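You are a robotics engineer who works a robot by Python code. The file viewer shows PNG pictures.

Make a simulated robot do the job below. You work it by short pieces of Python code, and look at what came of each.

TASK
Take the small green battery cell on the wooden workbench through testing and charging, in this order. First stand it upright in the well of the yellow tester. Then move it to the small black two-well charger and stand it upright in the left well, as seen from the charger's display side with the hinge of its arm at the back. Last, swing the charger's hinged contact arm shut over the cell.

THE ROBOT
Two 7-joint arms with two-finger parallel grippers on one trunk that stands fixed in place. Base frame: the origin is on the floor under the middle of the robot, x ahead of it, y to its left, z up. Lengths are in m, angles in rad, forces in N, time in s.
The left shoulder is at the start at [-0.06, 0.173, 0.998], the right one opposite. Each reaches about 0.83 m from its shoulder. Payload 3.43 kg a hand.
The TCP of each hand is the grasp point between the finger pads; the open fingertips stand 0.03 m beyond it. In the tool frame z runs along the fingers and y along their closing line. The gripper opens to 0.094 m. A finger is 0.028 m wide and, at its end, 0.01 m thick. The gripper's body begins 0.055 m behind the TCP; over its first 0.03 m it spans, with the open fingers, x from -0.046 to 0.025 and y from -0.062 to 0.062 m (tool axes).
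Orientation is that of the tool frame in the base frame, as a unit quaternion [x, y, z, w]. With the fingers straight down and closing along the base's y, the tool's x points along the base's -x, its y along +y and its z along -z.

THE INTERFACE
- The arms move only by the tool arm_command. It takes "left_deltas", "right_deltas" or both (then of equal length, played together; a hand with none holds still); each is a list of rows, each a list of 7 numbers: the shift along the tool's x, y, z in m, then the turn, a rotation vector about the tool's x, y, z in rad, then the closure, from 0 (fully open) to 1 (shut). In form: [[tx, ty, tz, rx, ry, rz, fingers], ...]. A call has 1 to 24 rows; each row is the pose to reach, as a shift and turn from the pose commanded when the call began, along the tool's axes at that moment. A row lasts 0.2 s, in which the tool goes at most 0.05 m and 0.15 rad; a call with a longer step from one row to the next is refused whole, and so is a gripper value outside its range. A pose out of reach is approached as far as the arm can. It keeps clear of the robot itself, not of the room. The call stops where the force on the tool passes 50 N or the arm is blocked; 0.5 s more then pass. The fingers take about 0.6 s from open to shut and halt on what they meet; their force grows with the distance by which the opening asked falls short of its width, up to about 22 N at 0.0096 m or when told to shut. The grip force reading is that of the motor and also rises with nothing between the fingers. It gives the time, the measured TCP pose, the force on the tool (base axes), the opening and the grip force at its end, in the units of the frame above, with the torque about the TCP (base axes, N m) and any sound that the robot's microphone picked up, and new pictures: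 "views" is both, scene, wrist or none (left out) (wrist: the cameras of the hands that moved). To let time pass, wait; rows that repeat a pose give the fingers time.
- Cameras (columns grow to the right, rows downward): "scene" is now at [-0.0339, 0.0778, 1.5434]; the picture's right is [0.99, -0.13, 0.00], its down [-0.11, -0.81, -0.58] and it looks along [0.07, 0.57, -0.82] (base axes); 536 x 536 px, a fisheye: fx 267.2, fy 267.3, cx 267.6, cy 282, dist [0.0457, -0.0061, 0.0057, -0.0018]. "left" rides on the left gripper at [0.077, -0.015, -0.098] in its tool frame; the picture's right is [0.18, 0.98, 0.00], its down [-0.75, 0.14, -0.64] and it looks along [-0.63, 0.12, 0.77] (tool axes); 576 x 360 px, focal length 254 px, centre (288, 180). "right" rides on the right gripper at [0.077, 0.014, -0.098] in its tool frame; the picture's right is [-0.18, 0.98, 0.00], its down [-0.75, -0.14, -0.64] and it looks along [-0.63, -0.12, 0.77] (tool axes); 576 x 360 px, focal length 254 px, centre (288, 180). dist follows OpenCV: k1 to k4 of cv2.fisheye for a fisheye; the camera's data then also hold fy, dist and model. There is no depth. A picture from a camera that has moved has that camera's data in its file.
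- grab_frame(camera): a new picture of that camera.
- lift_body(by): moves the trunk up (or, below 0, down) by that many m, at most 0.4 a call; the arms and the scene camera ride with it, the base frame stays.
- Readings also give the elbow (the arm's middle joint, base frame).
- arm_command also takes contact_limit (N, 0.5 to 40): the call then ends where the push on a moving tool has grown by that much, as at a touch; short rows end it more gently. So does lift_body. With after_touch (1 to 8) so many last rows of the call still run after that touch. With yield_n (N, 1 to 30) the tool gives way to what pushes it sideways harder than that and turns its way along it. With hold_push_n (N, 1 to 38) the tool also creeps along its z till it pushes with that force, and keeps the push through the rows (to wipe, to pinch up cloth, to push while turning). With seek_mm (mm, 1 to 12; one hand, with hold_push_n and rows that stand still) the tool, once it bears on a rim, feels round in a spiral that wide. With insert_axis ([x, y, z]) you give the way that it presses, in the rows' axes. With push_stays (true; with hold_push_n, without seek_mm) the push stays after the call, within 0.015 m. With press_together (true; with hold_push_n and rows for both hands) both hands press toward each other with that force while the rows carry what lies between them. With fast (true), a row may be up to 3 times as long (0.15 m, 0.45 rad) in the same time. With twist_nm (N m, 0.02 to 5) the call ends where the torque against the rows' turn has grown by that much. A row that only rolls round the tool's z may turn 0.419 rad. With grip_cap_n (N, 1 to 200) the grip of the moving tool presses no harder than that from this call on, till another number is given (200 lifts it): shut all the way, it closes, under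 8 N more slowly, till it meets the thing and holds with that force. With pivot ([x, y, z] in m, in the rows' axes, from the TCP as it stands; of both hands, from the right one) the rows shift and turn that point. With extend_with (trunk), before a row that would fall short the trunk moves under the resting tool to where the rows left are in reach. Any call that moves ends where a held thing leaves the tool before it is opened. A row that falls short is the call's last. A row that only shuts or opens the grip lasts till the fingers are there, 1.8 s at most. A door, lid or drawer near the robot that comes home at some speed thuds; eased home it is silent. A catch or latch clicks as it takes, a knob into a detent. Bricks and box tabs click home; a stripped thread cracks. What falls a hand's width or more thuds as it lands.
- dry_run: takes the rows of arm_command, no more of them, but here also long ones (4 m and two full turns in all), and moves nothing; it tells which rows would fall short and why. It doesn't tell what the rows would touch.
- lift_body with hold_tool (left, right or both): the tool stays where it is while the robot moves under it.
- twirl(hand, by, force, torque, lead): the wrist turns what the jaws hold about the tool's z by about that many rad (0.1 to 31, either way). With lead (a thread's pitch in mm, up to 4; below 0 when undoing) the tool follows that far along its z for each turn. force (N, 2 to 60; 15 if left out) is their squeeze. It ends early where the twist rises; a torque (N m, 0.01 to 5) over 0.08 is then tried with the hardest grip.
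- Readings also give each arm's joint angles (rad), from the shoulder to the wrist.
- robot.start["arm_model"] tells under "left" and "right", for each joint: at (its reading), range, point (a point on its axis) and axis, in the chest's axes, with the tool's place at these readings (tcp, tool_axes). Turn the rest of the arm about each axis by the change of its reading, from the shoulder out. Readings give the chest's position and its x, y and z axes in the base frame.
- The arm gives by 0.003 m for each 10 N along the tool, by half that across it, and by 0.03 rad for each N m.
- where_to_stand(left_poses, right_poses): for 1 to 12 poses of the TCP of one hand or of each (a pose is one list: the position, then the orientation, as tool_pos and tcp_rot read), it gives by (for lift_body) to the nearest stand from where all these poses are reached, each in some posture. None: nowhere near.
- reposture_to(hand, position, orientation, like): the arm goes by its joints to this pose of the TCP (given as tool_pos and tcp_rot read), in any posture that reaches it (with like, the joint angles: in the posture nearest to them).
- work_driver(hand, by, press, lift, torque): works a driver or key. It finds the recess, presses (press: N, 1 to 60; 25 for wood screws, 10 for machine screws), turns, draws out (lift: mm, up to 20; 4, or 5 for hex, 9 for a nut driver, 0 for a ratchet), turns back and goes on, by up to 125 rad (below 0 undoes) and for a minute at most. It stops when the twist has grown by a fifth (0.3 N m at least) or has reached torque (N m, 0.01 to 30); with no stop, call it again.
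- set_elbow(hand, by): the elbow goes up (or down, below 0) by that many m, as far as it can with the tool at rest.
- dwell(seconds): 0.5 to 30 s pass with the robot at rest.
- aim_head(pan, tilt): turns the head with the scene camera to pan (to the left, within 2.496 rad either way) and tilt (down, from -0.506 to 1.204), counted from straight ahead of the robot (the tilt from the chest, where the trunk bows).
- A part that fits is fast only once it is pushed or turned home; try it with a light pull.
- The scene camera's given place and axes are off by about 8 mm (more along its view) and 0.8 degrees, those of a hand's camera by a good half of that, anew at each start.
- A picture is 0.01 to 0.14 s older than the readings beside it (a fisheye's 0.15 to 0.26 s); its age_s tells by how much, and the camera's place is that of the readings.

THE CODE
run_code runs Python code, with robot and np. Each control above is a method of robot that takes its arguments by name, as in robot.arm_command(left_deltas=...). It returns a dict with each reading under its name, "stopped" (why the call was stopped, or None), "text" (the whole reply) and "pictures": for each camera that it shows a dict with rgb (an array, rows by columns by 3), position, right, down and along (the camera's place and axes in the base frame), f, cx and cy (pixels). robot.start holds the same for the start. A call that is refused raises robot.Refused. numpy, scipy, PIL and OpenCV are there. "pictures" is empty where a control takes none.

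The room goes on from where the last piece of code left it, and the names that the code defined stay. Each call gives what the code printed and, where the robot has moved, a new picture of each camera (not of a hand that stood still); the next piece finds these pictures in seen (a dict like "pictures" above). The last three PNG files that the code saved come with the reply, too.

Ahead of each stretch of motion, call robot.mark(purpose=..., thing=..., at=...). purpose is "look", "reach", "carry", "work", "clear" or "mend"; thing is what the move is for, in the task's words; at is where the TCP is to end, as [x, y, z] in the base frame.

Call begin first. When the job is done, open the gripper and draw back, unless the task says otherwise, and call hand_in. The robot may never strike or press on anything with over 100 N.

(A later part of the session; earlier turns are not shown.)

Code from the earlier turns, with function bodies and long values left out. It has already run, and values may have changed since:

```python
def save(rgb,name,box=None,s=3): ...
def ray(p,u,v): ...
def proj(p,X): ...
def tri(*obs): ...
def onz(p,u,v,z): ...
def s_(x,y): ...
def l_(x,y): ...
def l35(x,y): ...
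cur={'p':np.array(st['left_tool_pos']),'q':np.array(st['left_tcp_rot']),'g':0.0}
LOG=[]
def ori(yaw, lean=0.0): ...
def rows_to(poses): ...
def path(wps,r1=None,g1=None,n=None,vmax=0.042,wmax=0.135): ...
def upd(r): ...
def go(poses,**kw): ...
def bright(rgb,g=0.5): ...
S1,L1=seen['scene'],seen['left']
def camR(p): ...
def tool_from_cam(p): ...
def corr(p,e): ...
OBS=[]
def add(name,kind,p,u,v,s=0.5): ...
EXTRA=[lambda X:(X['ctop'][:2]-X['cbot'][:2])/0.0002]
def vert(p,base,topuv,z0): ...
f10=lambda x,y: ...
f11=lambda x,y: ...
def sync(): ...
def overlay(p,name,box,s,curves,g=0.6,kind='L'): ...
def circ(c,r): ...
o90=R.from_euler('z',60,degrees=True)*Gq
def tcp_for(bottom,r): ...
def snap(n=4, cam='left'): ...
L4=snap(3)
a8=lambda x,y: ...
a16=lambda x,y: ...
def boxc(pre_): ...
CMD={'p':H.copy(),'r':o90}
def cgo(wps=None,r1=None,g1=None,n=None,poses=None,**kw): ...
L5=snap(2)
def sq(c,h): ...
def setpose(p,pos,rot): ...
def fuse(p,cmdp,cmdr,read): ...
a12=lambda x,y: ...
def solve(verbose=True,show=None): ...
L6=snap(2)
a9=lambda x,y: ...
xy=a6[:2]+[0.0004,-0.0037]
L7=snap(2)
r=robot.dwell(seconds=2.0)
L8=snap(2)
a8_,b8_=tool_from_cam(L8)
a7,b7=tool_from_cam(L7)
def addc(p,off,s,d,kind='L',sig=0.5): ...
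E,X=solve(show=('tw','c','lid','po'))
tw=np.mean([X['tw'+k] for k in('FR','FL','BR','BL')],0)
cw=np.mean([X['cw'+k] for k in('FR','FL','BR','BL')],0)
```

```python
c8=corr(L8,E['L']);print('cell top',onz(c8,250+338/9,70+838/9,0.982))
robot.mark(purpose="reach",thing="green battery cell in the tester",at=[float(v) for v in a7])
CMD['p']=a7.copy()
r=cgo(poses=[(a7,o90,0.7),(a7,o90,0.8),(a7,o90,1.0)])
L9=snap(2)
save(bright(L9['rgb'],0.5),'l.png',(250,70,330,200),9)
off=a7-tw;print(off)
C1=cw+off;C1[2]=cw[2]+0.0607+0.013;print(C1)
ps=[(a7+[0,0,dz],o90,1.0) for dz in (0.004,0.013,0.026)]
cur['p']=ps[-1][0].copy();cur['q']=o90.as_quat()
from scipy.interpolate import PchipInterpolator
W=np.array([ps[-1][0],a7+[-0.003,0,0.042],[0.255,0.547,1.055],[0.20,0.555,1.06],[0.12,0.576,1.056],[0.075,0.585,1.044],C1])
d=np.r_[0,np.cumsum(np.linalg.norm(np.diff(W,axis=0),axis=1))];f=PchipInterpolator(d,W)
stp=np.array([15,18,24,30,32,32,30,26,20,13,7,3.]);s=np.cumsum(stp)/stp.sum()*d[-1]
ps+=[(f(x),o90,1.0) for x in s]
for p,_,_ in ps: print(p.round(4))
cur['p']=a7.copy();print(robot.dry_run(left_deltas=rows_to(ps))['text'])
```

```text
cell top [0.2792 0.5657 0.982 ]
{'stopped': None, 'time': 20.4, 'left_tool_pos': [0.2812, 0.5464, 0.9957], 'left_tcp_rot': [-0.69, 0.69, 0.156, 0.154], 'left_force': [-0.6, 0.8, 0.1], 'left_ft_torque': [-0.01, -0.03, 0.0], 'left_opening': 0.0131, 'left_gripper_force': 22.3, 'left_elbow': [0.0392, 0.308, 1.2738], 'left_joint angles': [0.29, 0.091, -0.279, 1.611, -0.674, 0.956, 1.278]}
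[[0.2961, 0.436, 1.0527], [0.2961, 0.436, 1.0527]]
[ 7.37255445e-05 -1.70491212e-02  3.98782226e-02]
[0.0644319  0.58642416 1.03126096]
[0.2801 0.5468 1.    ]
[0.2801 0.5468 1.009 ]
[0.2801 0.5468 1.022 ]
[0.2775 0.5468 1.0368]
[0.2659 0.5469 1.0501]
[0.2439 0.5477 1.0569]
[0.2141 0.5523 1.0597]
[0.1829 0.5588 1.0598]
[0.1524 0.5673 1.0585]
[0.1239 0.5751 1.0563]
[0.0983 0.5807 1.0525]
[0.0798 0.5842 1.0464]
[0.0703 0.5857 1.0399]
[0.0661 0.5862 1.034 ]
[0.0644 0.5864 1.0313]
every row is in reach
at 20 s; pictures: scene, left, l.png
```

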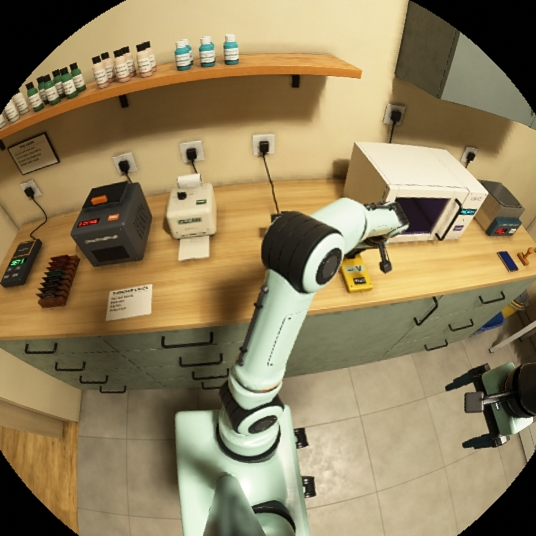

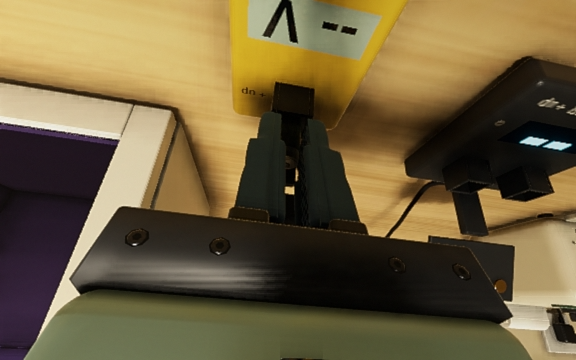

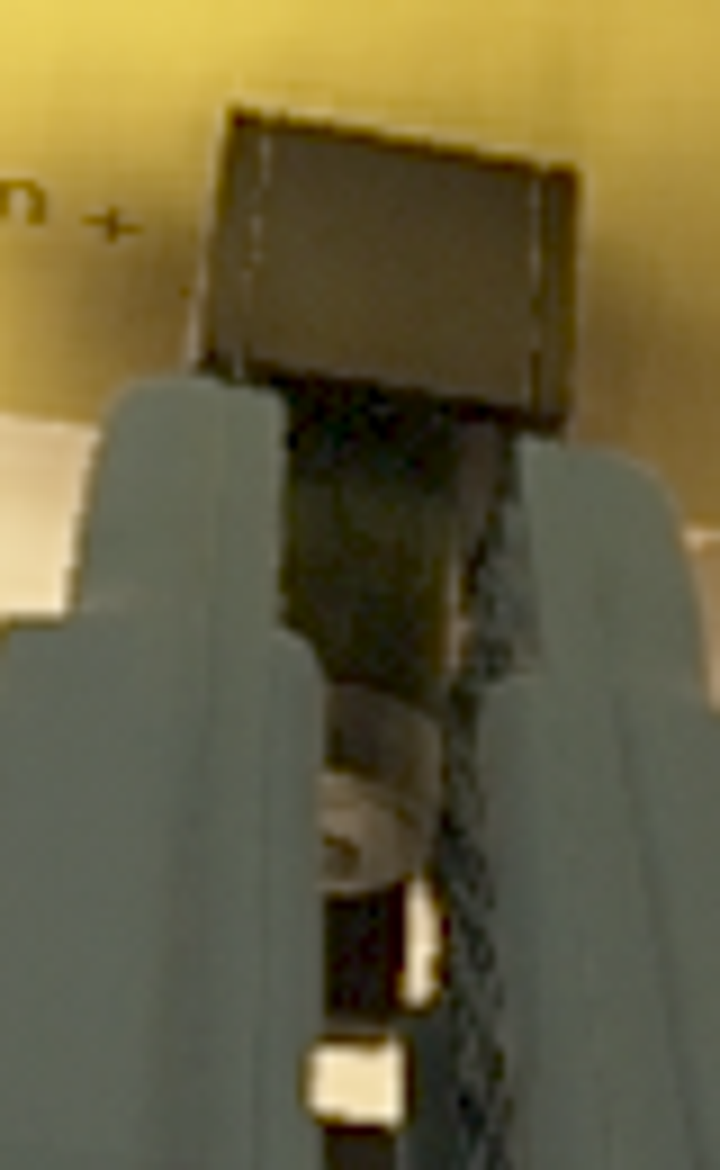

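```python
robot.mark(purpose="carry",thing="green battery cell to the charger's left well",at=[0.0644,0.5864,0.9975])
r=cgo(poses=ps)
L10=snap(2);print(tool_from_cam(L10)[0],fuse(L10,C1,o90,LOG[-1])[0])
a10,b10=tool_from_cam(L10)
overlay(L10,'l.png',(260,35,335,125),12,[sq(cw,0.01185),sq(cw,0.009)],0.4)
save(bright(L10['rgb'],0.4),'l2.png',(260,35,335,125),12)
save(bright(L10['rgb'],0.45),'l3.png',(130,0,400,230),4)
```

```text
{'stopped': None, 'time': 23.8, 'left_tool_pos': [0.0635, 0.5873, 1.0312], 'left_tcp_rot': [-0.69, 0.69, 0.156, 0.154], 'left_force': [-0.3, -0.5, -0.7], 'left_ft_torque': [-0.01, -0.01, 0.02], 'left_opening': 0.0131, 'left_gripper_force': 22.2, 'left_elbow': [-0.0976, 0.2659, 1.3049], 'left_joint angles': [0.4, -0.356, -0.559, 1.929, -0.644, 0.827, 0.852]}
[[0.079, 0.4777, 1.0855], [0.079, 0.4777, 1.0855]]
[0.06366951 0.58915302 1.02981157] [0.06409304 0.5871451  1.03095889]
at 24 s; pictures: scene, left, l.png, l2.png, l3.png
```

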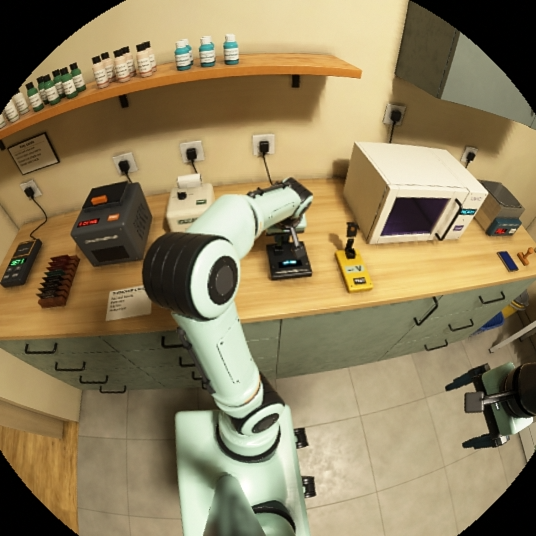

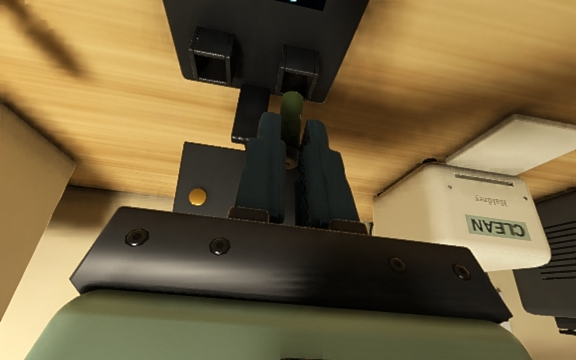

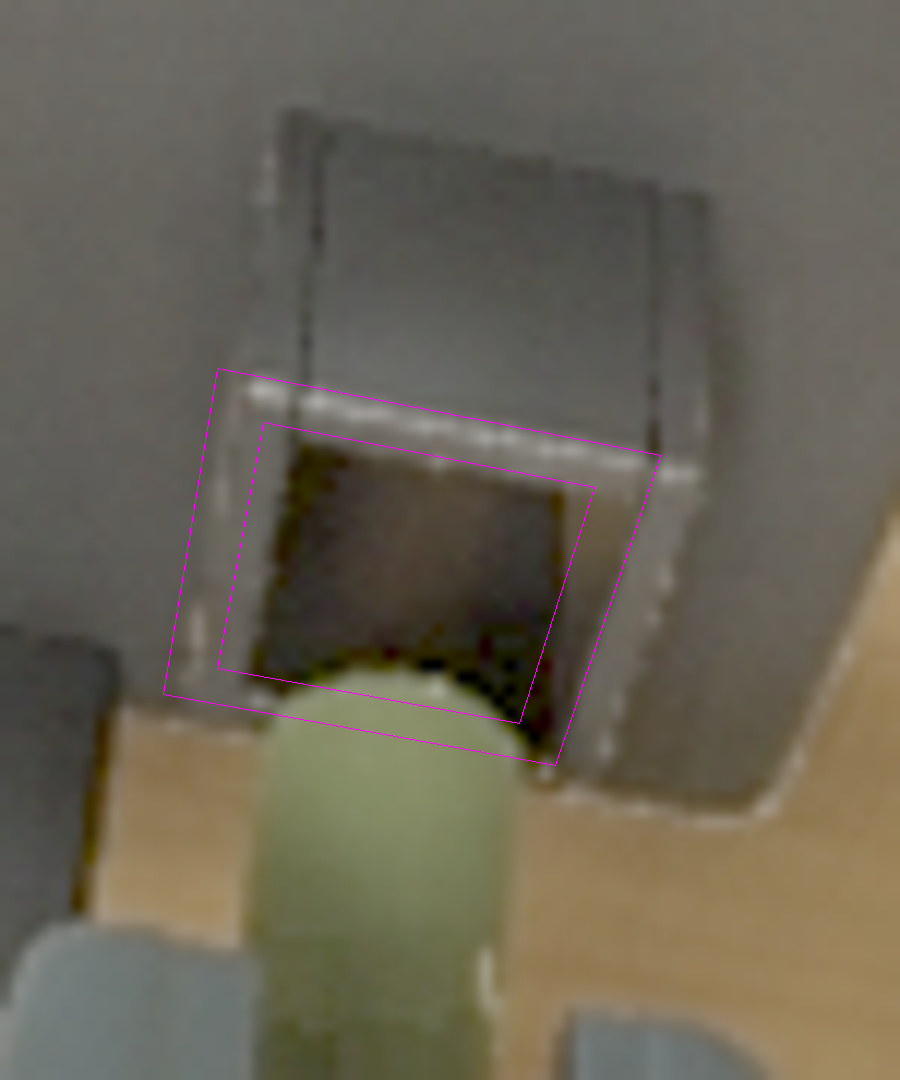

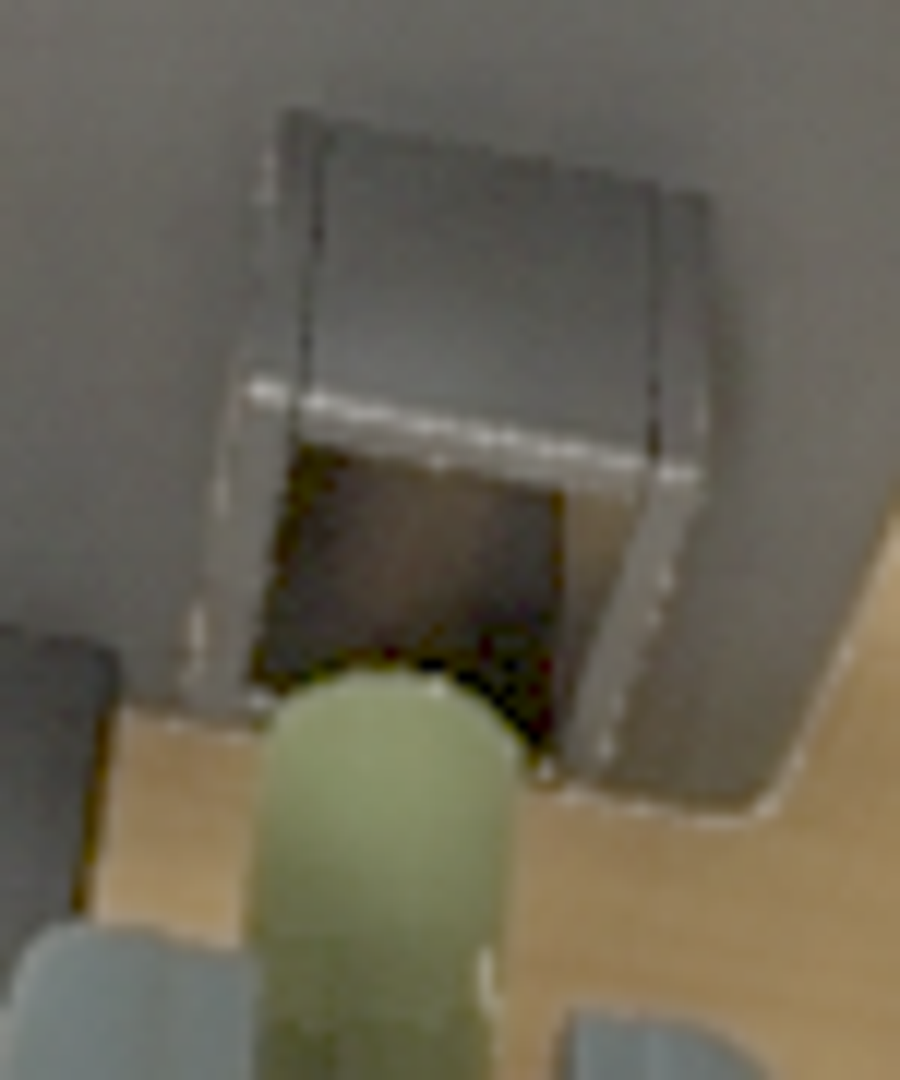

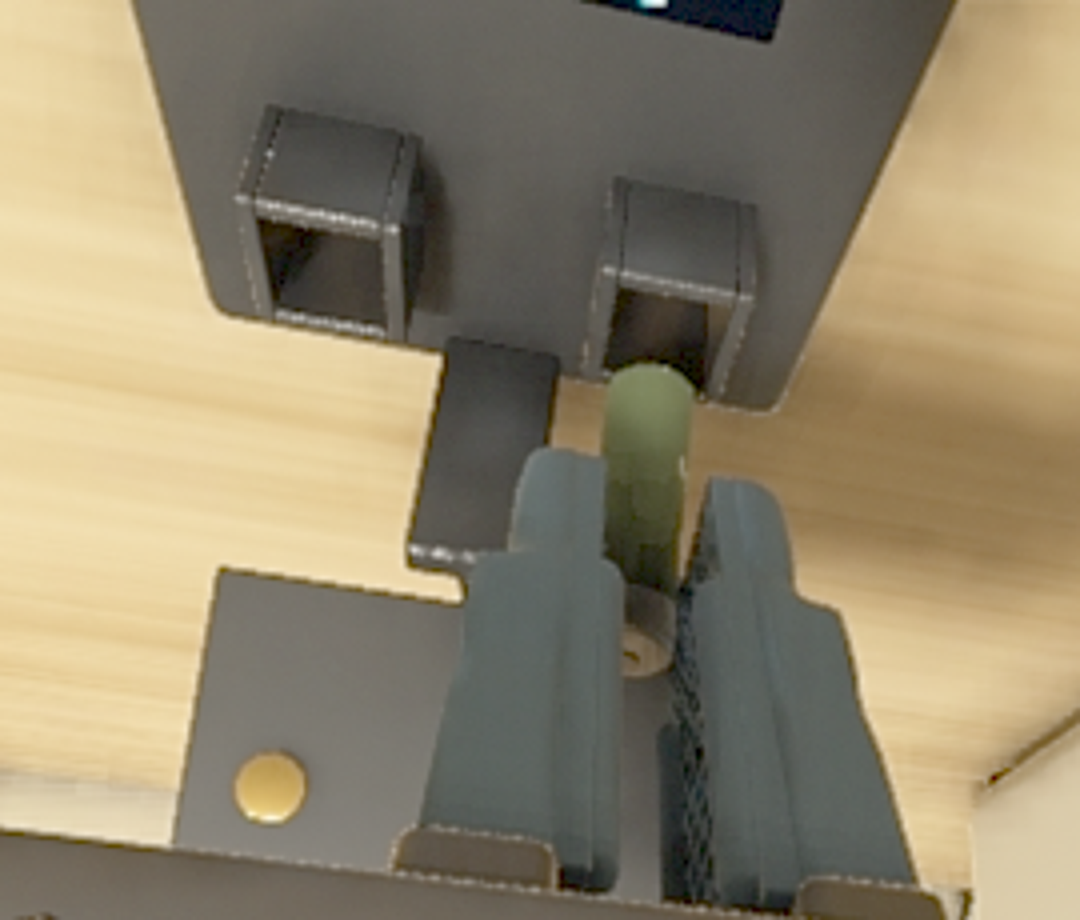

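```python
addc(L10,(260,35),12,dict(cwFRb=(283,108),cwFLb=(712,196),cwFR=(240,380),cwFL=(705,472)),sig=0.4)
addc(L10,(260,35),12,dict(cwBR=(182,712),cwBL=(598,785)),sig=0.8)
addc(L10,(130,0),4,dict(lidHR=(220,568),lidcR=(270,788)),sig=0.5)
EXTRA.append(lambda X:(np.linalg.norm(X['cwFR']-X['cwFL'])-np.linalg.norm(X['twFR']-X['twFL']))/0.0002)
E,X=solve(show=('tw','cw','lid','po'))
tw=np.mean([X['tw'+k] for k in('FR','FL','BR','BL')],0);cw=np.mean([X['cw'+k] for k in('FR','FL','BR','BL')],0)
print(tw,cw)
# well relative to the hand, from this picture alone, against the same for the tester's pictures
def relwell(p,pre_,zrim):
    c=corr(p,E['L']);a,_=tool_from_cam(p)
    pts={n:onz(c,u,v,zrim) for n,k,q,u,v,s in OBS if q is p and n in(pre_+'FR',pre_+'FL')}
    return (np.mean(list(pts.values()),0)+[0,0.012,0]-a).round(4),round(float(np.linalg.norm(pts[pre_+'FR']-pts[pre_+'FL'])),4)
print('L5',relwell(L5,'tw',tw[2]),'L6',relwell(L6,'tw',tw[2]),'seated',tw-a7)
print('L10',relwell(L10,'cw',cw[2]),cw-a10)
```

```text
cost 72.9 n 166 fp [-0.0006  0.0012  0.     -0.    ]
L [-0.0013  0.0015  0.0012 -0.0042  0.0056  0.0013] [0.0004 0.0007 0.0009 0.0029 0.0023 0.0016]
cwBL [0.0502 0.6163 0.9572] [0.0005 0.0008 0.0009]
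cwBR [0.0744 0.6163 0.9572] [0.0004 0.0008 0.0009]
cwFL [0.0503 0.5925 0.9572] [0.0004 0.0008 0.0009]
cwFLb [0.0503 0.5926 0.9362] [0.0005 0.0008 0.0009]
cwFR [0.0744 0.5924 0.9572] [0.0004 0.0008 0.0009]
cwFRb [0.0742 0.5923 0.9364] [0.0004 0.0008 0.0009]
lidHL [0.0458 0.6417 0.9926] [0.0013 0.0013 0.0009]
lidHR [0.133  0.6415 0.9927] [0.0004 0.0009 0.0009]
lidTL [0.0469 0.6579 1.0402] [0.0019 0.0019 0.001 ]
lidTR [0.1326 0.6586 1.0402] [0.0014 0.002  0.001 ]
lidcL [0.0622 0.6513 1.0286] [0.0013 0.0014 0.0009]
lidcR [0.118  0.6514 1.0286] [0.0005 0.001  0.0009]
poBR [0.1014 0.6407 0.9871] [0.0024 0.0026 0.0014]
poFL [0.0802 0.6339 0.9869] [0.0026 0.0024 0.0014]
twBL [0.2677 0.5765 0.9557] [0.0003 0.001  0.0011]
twBR [0.2918 0.5766 0.9555] [0.0003 0.001  0.0011]
twFL [0.2679 0.5524 0.9558] [0.0003 0.0009 0.0011]
twFLb [0.2678 0.5524 0.9347] [0.0003 0.0009 0.0012]
twFR [0.292  0.5526 0.9557] [0.0003 0.0009 0.0011]
twFRb [0.2921 0.5526 0.9347] [0.0003 0.0009 0.0012]
big [('cwFR', 90, array([2.2, 0.2]))]
[0.27983061 0.56451031 0.95567249] [0.06229175 0.60436528 0.95720309]
L5 (array([-0.0004,  0.0141, -0.0713]), 0.0247) L6 (array([ 0.0006,  0.0129, -0.0615]), 0.0245) seated [-0.00027872  0.01767371 -0.04031334]
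L10 (array([-0.0018,  0.0175, -0.0738]), 0.025) [-0.00180129  0.01722018 -0.0737558 ]
at 24 s; pictures: none, as the robot has not moved
```

```python
CMD['p']=a10.copy()
xy=a10[:2]+[-0.0017,0.0]
ps=[(np.r_[xy,z],o90,1.0) for z in (1.028,1.023,1.018,1.0135,1.009,1.005,1.002,0.9995,0.998,0.9965,0.995,0.9935)]
r=cgo(poses=ps,contact_limit=4)
L11=snap(2);a11,b11=tool_from_cam(L11);print(a11.round(4),b11.as_quat().round(4))
save(bright(L11['rgb'],0.45),'l.png',(170,30,375,230),5)
```

```text
{'stopped': "stopped in row 12 (left hand): the force on the tool changed by as much as was asked; the commanded pose now lies on the row's line, as far along as the tool got", 'time': 26.8, 'left_tool_pos': [0.0629, 0.5864, 0.9985], 'left_tcp_rot': [-0.69, 0.69, 0.156, 0.154], 'left_force': [0.4, 1.3, 0.1], 'left_ft_torque': [0.01, -0.03, 0.02], 'left_opening': 0.0131, 'left_gripper_force': 22.1, 'left_elbow': [-0.0892, 0.2721, 1.3057], 'left_joint angles': [0.417, -0.312, -0.59, 2.004, -0.66, 0.709, 0.881]}
[[0.0782, 0.476, 1.0534], [0.0782, 0.476, 1.0534]]
[0.0629 0.5875 0.9978] [ 0.6905 -0.6892 -0.1559 -0.1544]
at 27 s; pictures: scene, left, l.png
```

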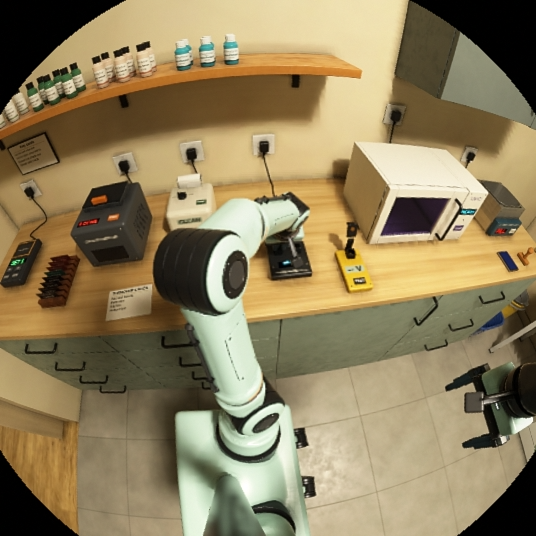

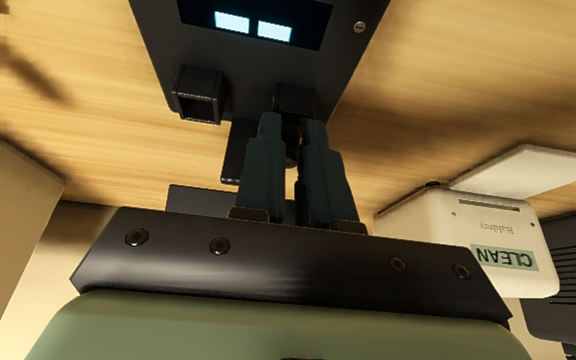

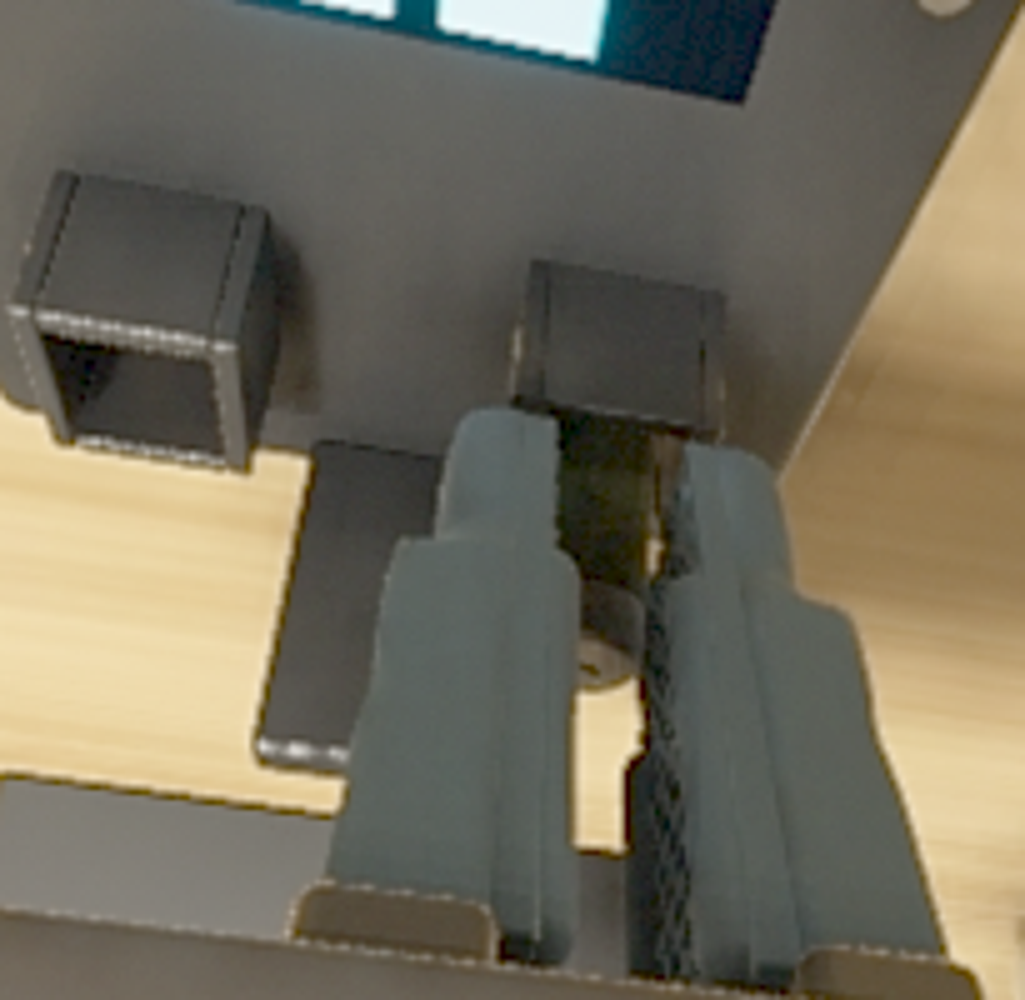

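```python
a11=(a11+np.array(LOG[-1]['left_tool_pos'])+2*np.r_[xy,0.998])/4
CMD['p']=a11.copy()
robot.mark(purpose="clear",thing="green battery cell standing in the charger's left well",at=[float(v) for v in a11])
r=cgo(poses=[(a11,o90,0.85),(a11,o90,0.7),(a11,o90,0.58)])
L12=snap(2);setpose(L12,a11,o90)
save(bright(L12['rgb'],0.45),'l.png',(160,30,375,230),5)
S1c=corr(S1,E['S'])
print('bench back',onz(S1c,270,181,0.913),'tab',)
for y in (0.75,0.8,0.85):
    o_,d_=ray(S1c,300,76);print('shelf edge if y',y,(o_+d_*(y-o_[1])/d_[1]).round(3))
oL=ori(90,12);Kt=np.array([0.0135,0,0.03]);XC=0.0897
def fromK(y,z,r_=oL,x=XC): return np.array([x,y,z])-r_.apply(Kt)
B=fromK(0.675,1.024);print(B)
cur['p']=a11.copy();cur['q']=o90.as_quat()
ps=path([a11+[0,0,0.028],fromK(0.600,1.04,x=0.078),fromK(0.635,1.061),fromK(0.668,1.056),B+[0,0,0.012],B],oL,0.58,n=14)
for p,r_,g in ps: print(p.round(3),'near',(p+r_.apply(Kt)).round(3),'far',(p+r_.apply([-0.0135,0,0.03])).round(3))
print(robot.dry_run(left_deltas=rows_to(ps))['text'])
```

```text
{'stopped': None, 'time': 27.5, 'left_tool_pos': [0.0629, 0.5864, 0.9984], 'left_tcp_rot': [-0.69, 0.69, 0.156, 0.154], 'left_force': [0.0, -0.9, -0.7], 'left_ft_torque': [-0.01, -0.02, -0.02], 'left_opening': 0.0397, 'left_gripper_force': 0.0, 'left_elbow': [-0.0892, 0.2721, 1.3057], 'left_joint angles': [0.417, -0.312, -0.59, 2.004, -0.66, 0.709, 0.883]}
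[[0.0782, 0.476, 1.0533], [0.0782, 0.476, 1.0533]]
bench back [0.093  1.0221 0.913 ] tab
shelf edge if y 0.75 [0.127 0.75  1.4  ]
shelf edge if y 0.8 [0.139 0.8   1.389]
shelf edge if y 0.85 [0.151 0.85  1.378]
[0.0897     0.68196764 1.05615124]
[0.063 0.587 1.001] near [0.063 0.588 0.968] far [0.062 0.612 0.979]
[0.063 0.587 1.009] near [0.063 0.587 0.976] far [0.062 0.612 0.987]
[0.063 0.587 1.022] near [0.063 0.587 0.989] far [0.062 0.611 0.999]
[0.064 0.589 1.038] near [0.064 0.588 1.005] far [0.064 0.613 1.016]
[0.07  0.596 1.055] near [0.07  0.594 1.022] far [0.07  0.619 1.032]
[0.077 0.605 1.07 ] near [0.077 0.602 1.037] far [0.077 0.628 1.046]
[0.083 0.617 1.082] near [0.083 0.613 1.049] far [0.083 0.639 1.057]
[0.089 0.633 1.091] near [0.089 0.629 1.059] far [0.088 0.654 1.067]
[0.09  0.65  1.093] near [0.09  0.645 1.06 ] far [0.09  0.671 1.068]
[0.09 0.67 1.09] near [0.09  0.664 1.058] far [0.09  0.691 1.064]
[0.09  0.679 1.081] near [0.09  0.673 1.048] far [0.09  0.7   1.055]
[0.09  0.682 1.067] near [0.09  0.675 1.034] far [0.09  0.702 1.04 ]
[0.09  0.682 1.059] near [0.09  0.675 1.027] far [0.09  0.701 1.032]
[0.09  0.682 1.056] near [0.09  0.675 1.024] far [0.09  0.701 1.03 ]
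every row is in reach
at 28 s; pictures: scene, left, l.png
```

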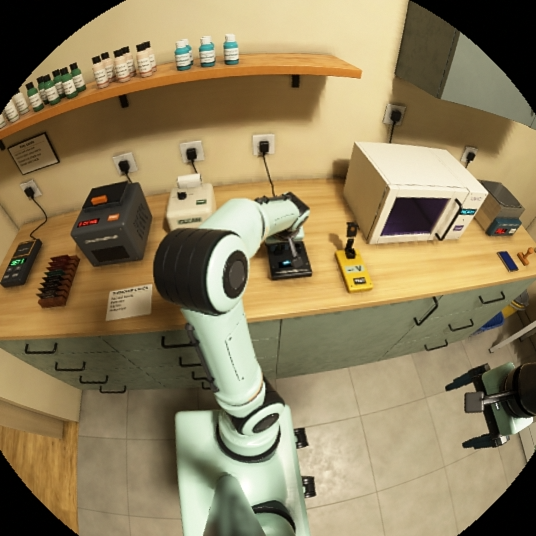

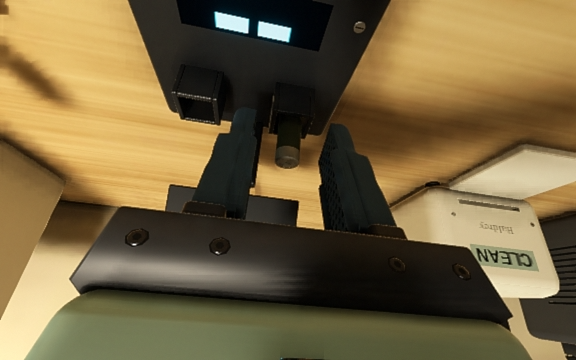

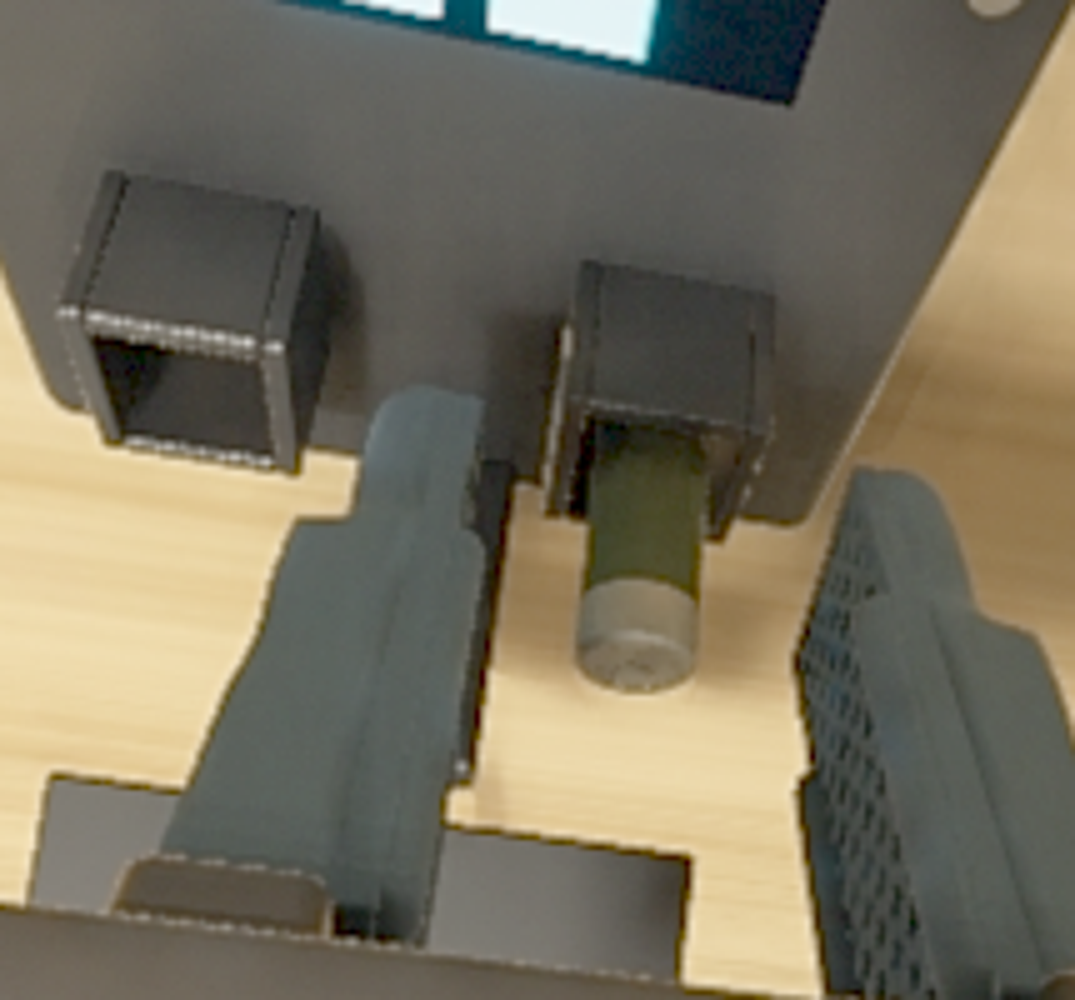

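```python
robot.mark(purpose="reach",thing="charger's hinged contact arm",at=[float(v) for v in B])
r=cgo(poses=ps)
L13=snap(2);print(fuse(L13,B,oL,LOG[-1])[0])
lid=[X['lidHL'],X['lidHR'],X['lidTR'],X['lidTL'],X['lidHL']]
overlay(L13,'l.png',(170,0,420,200),4,[lid],0.45)
```

```text
{'stopped': None, 'time': 30.7, 'left_tool_pos': [0.0915, 0.6819, 1.0547], 'left_tcp_rot': [-0.702, 0.705, 0.075, 0.075], 'left_force': [0.9, -0.2, 0.3], 'left_ft_torque': [0.03, 0.02, 0.04], 'left_opening': 0.0397, 'left_gripper_force': 0.0, 'left_elbow': [0.0395, 0.3426, 1.2546], 'left_joint angles': [0.501, 0.206, -0.965, 1.196, 0.234, 1.246, 0.141]}
[[0.1045, 0.5873, 1.1344], [0.1045, 0.5873, 1.1344]]
[0.09006098 0.68221763 1.05560359]
at 31 s; pictures: scene, left, l.png
```

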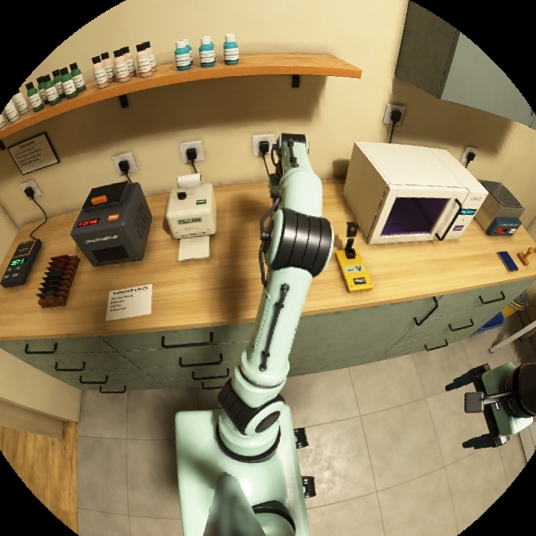

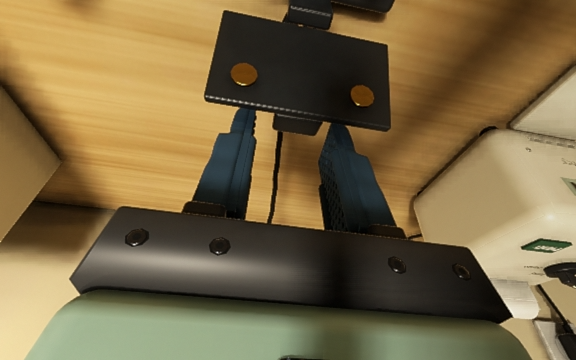

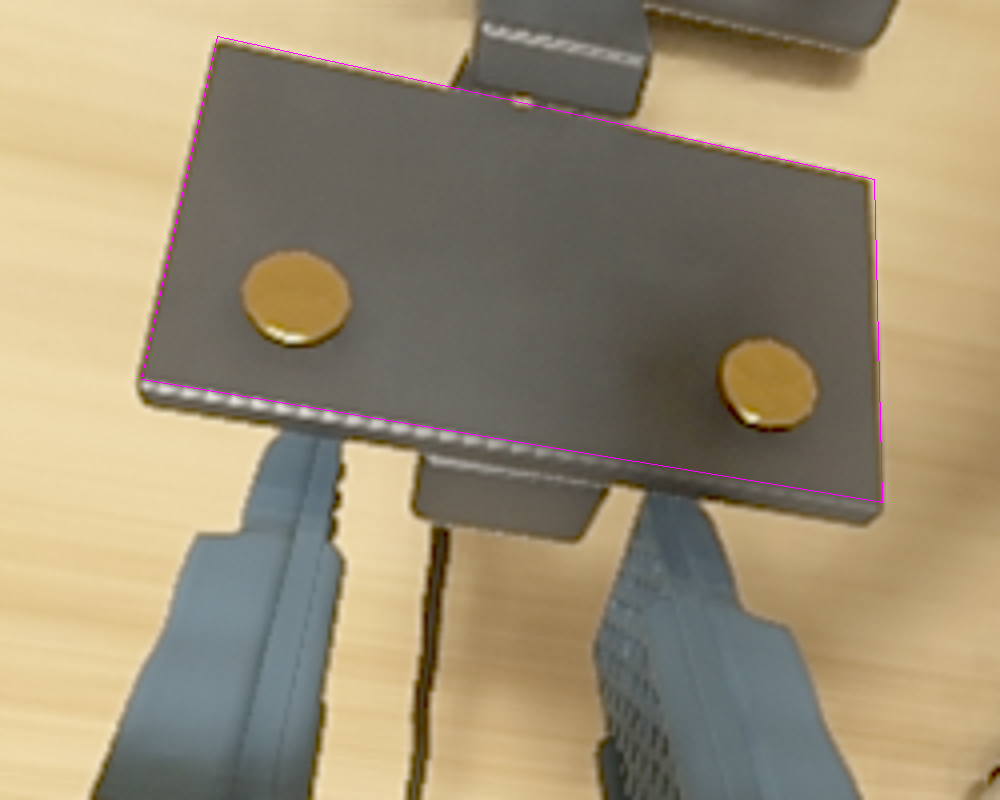

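```python
hy,hz,rho=0.643,0.9906,0.038
Ks=[(0.670,1.0245),(0.662,1.026),(0.653,1.0275)]+[(hy-rho*np.cos(np.radians(a)),hz+rho*np.sin(np.radians(a))) for a in (90,79,68,57,46,36,27,19,13,8,4,1,-2,-5)]
ps=[(fromK(y,z),oL,0.58) for y,z in Ks]
cur['p']=CMD['p'].copy();cur['q']=CMD['r'].as_quat()
print(robot.dry_run(left_deltas=rows_to(ps))['text'])
robot.mark(purpose="work",thing="charger's hinged contact arm",at=[float(v) for v in fromK(0.605,0.993)])
r=cgo(poses=ps,contact_limit=6)
print(r['text'])
L14=snap(2);a14,b14=tool_from_cam(L14);print(a14,a14+b14.apply(Kt))
save(bright(L14['rgb'],0.45),'l.png',(160,0,420,230),4)
```

```text
every row is in reach
{'stopped': "stopped in row 17 (left hand): the force on the tool changed by as much as was asked; the commanded pose now lies on the row's line, as far along as the tool got", 'time': 35.5, 'left_tool_pos': [0.0901, 0.6119, 1.0265], 'left_tcp_rot': [-0.702, 0.704, 0.075, 0.074], 'left_force': [-0.9, -0.2, -0.4], 'left_ft_torque': [0.03, 0.03, 0.04], 'left_opening': 0.0397, 'left_gripper_force': 0.1, 'left_elbow': [-0.0336, 0.3046, 1.2907], 'left_joint angles': [0.264, -0.112, -0.829, 1.611, -0.216, 1.042, 0.497]}
time: 35.5
left_tool_pos: [0.0901, 0.6119, 1.0265]
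left_tcp_rot: [-0.702, 0.704, 0.075, 0.074]
left_force: [-0.9, -0.2, -0.4]
left_ft_torque: [0.03, 0.03, 0.04]
left_opening: 0.0397
left_gripper_force: 0.1
left_joint angles: [0.264, -0.112, -0.829, 1.611, -0.216, 1.042, 0.497]
left_elbow: [-0.0336, 0.3046, 1.2907]
right_tool_pos: [0.2927, 0.0532, 1.1497]
right_tcp_rot: [0.001, 1.0, 0.0, 0.001]
right_force: [0.0, 1.0, -0.2]
right_ft_torque: [-0.02, -0.03, -0.02]
right_opening: 0.0941
right_gripper_force: 0.1
right_joint angles: [-0.703, 0.415, 0.255, 1.213, -0.429, 1.716, 0.901]
right_elbow: [0.0997, -0.1649, 1.2792]
left joints allow a turn about the tool's z of: [4.189, -2.443]
trunk travel left (down, up): [-0.275, 0.06]
chest position: [-0.089, 0.0002, 1.0023]
chest axes: [[0.9891, 0.0, -0.1471], [0.0, 1.0, 0.0001], [0.1471, -0.0001, 0.9891]]
head pan, tilt: [1.442, 0.955]
heard: thud
stopped in row 17 (left hand): the force on the tool changed by as much as was asked; the commanded pose now lies on the row's line, as far along as the tool got
[[0.105, 0.5167, 1.1054], [0.105, 0.5167, 1.1054]]
[0.09040503 0.61260947 1.02573596] [0.09038924 0.60570581 0.99357093]
at 35 s; pictures: scene, left, l.png
```

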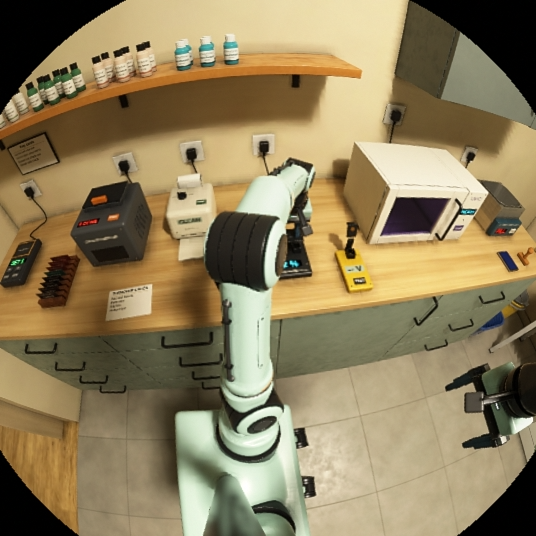

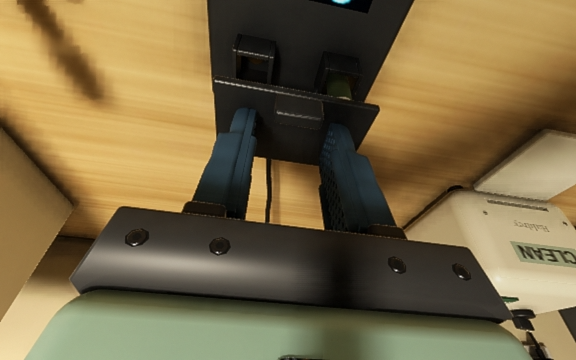

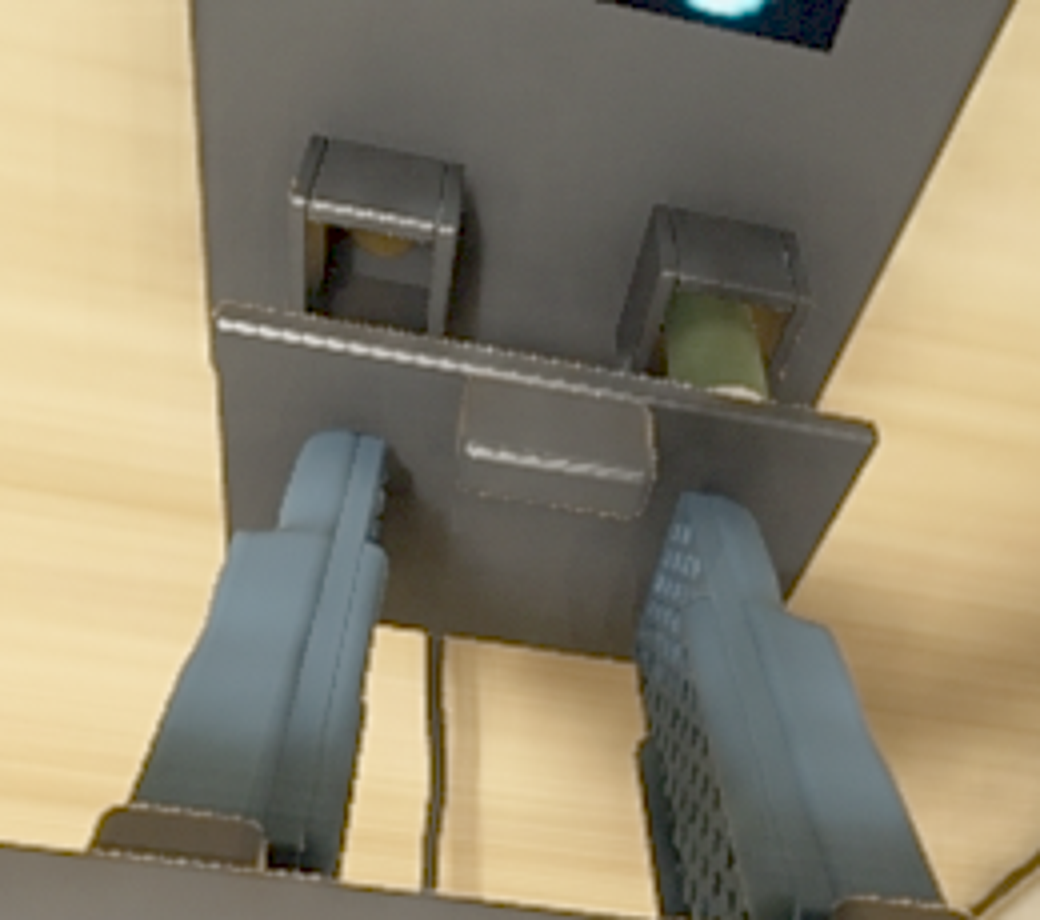

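```python
CMD['p']=a14.copy()
END=np.array([0.09,0.50,1.12])
robot.mark(purpose="clear",thing="charger's hinged contact arm",at=[float(v) for v in END])
r=cgo([a14+[0,-0.003,0.03],[0.09,0.57,1.095],END],oL,0.0,n=8)
print([l for l in r['text'].splitlines() if 'heard' in l])
L15=snap(2);fuse(L15,END,oL,LOG[-1])
hl=np.array([0,hy,hz])
closed=[np.array([x,y,0.9886]) for x,y in((0.046,0.6416),(0.133,0.6416),(0.133,0.5912),(0.046,0.5912),(0.046,0.6416))]
overlay(L15,'l.png',(215,40,385,200),6,[closed,sq(cw,0.012)],0.45)
save(bright(L15['rgb'],0.5),'l2.png',(215,40,385,200),6)
S2=robot.grab_frame(camera='scene')['pictures']['scene'];save(S2['rgb'],'s.png',None,2)
```

```text
{'stopped': None, 'time': 37.5, 'left_tool_pos': [0.0884, 0.4993, 1.1192], 'left_tcp_rot': [-0.702, 0.704, 0.072, 0.073], 'left_force': [-0.3, -0.4, -0.4], 'left_ft_torque': [0.0, -0.01, 0.01], 'left_opening': 0.0913, 'left_gripper_force': 0.1, 'left_elbow': [-0.1302, 0.2485, 1.3055], 'left_joint angles': [0.328, -0.471, -0.333, 1.742, -0.489, 1.375, 0.871]}
[]
[[0.1016, 0.4025, 1.1991], [0.1016, 0.4025, 1.1991]]
at 38 s; pictures: scene, left, l.png, l2.png, s.png
```

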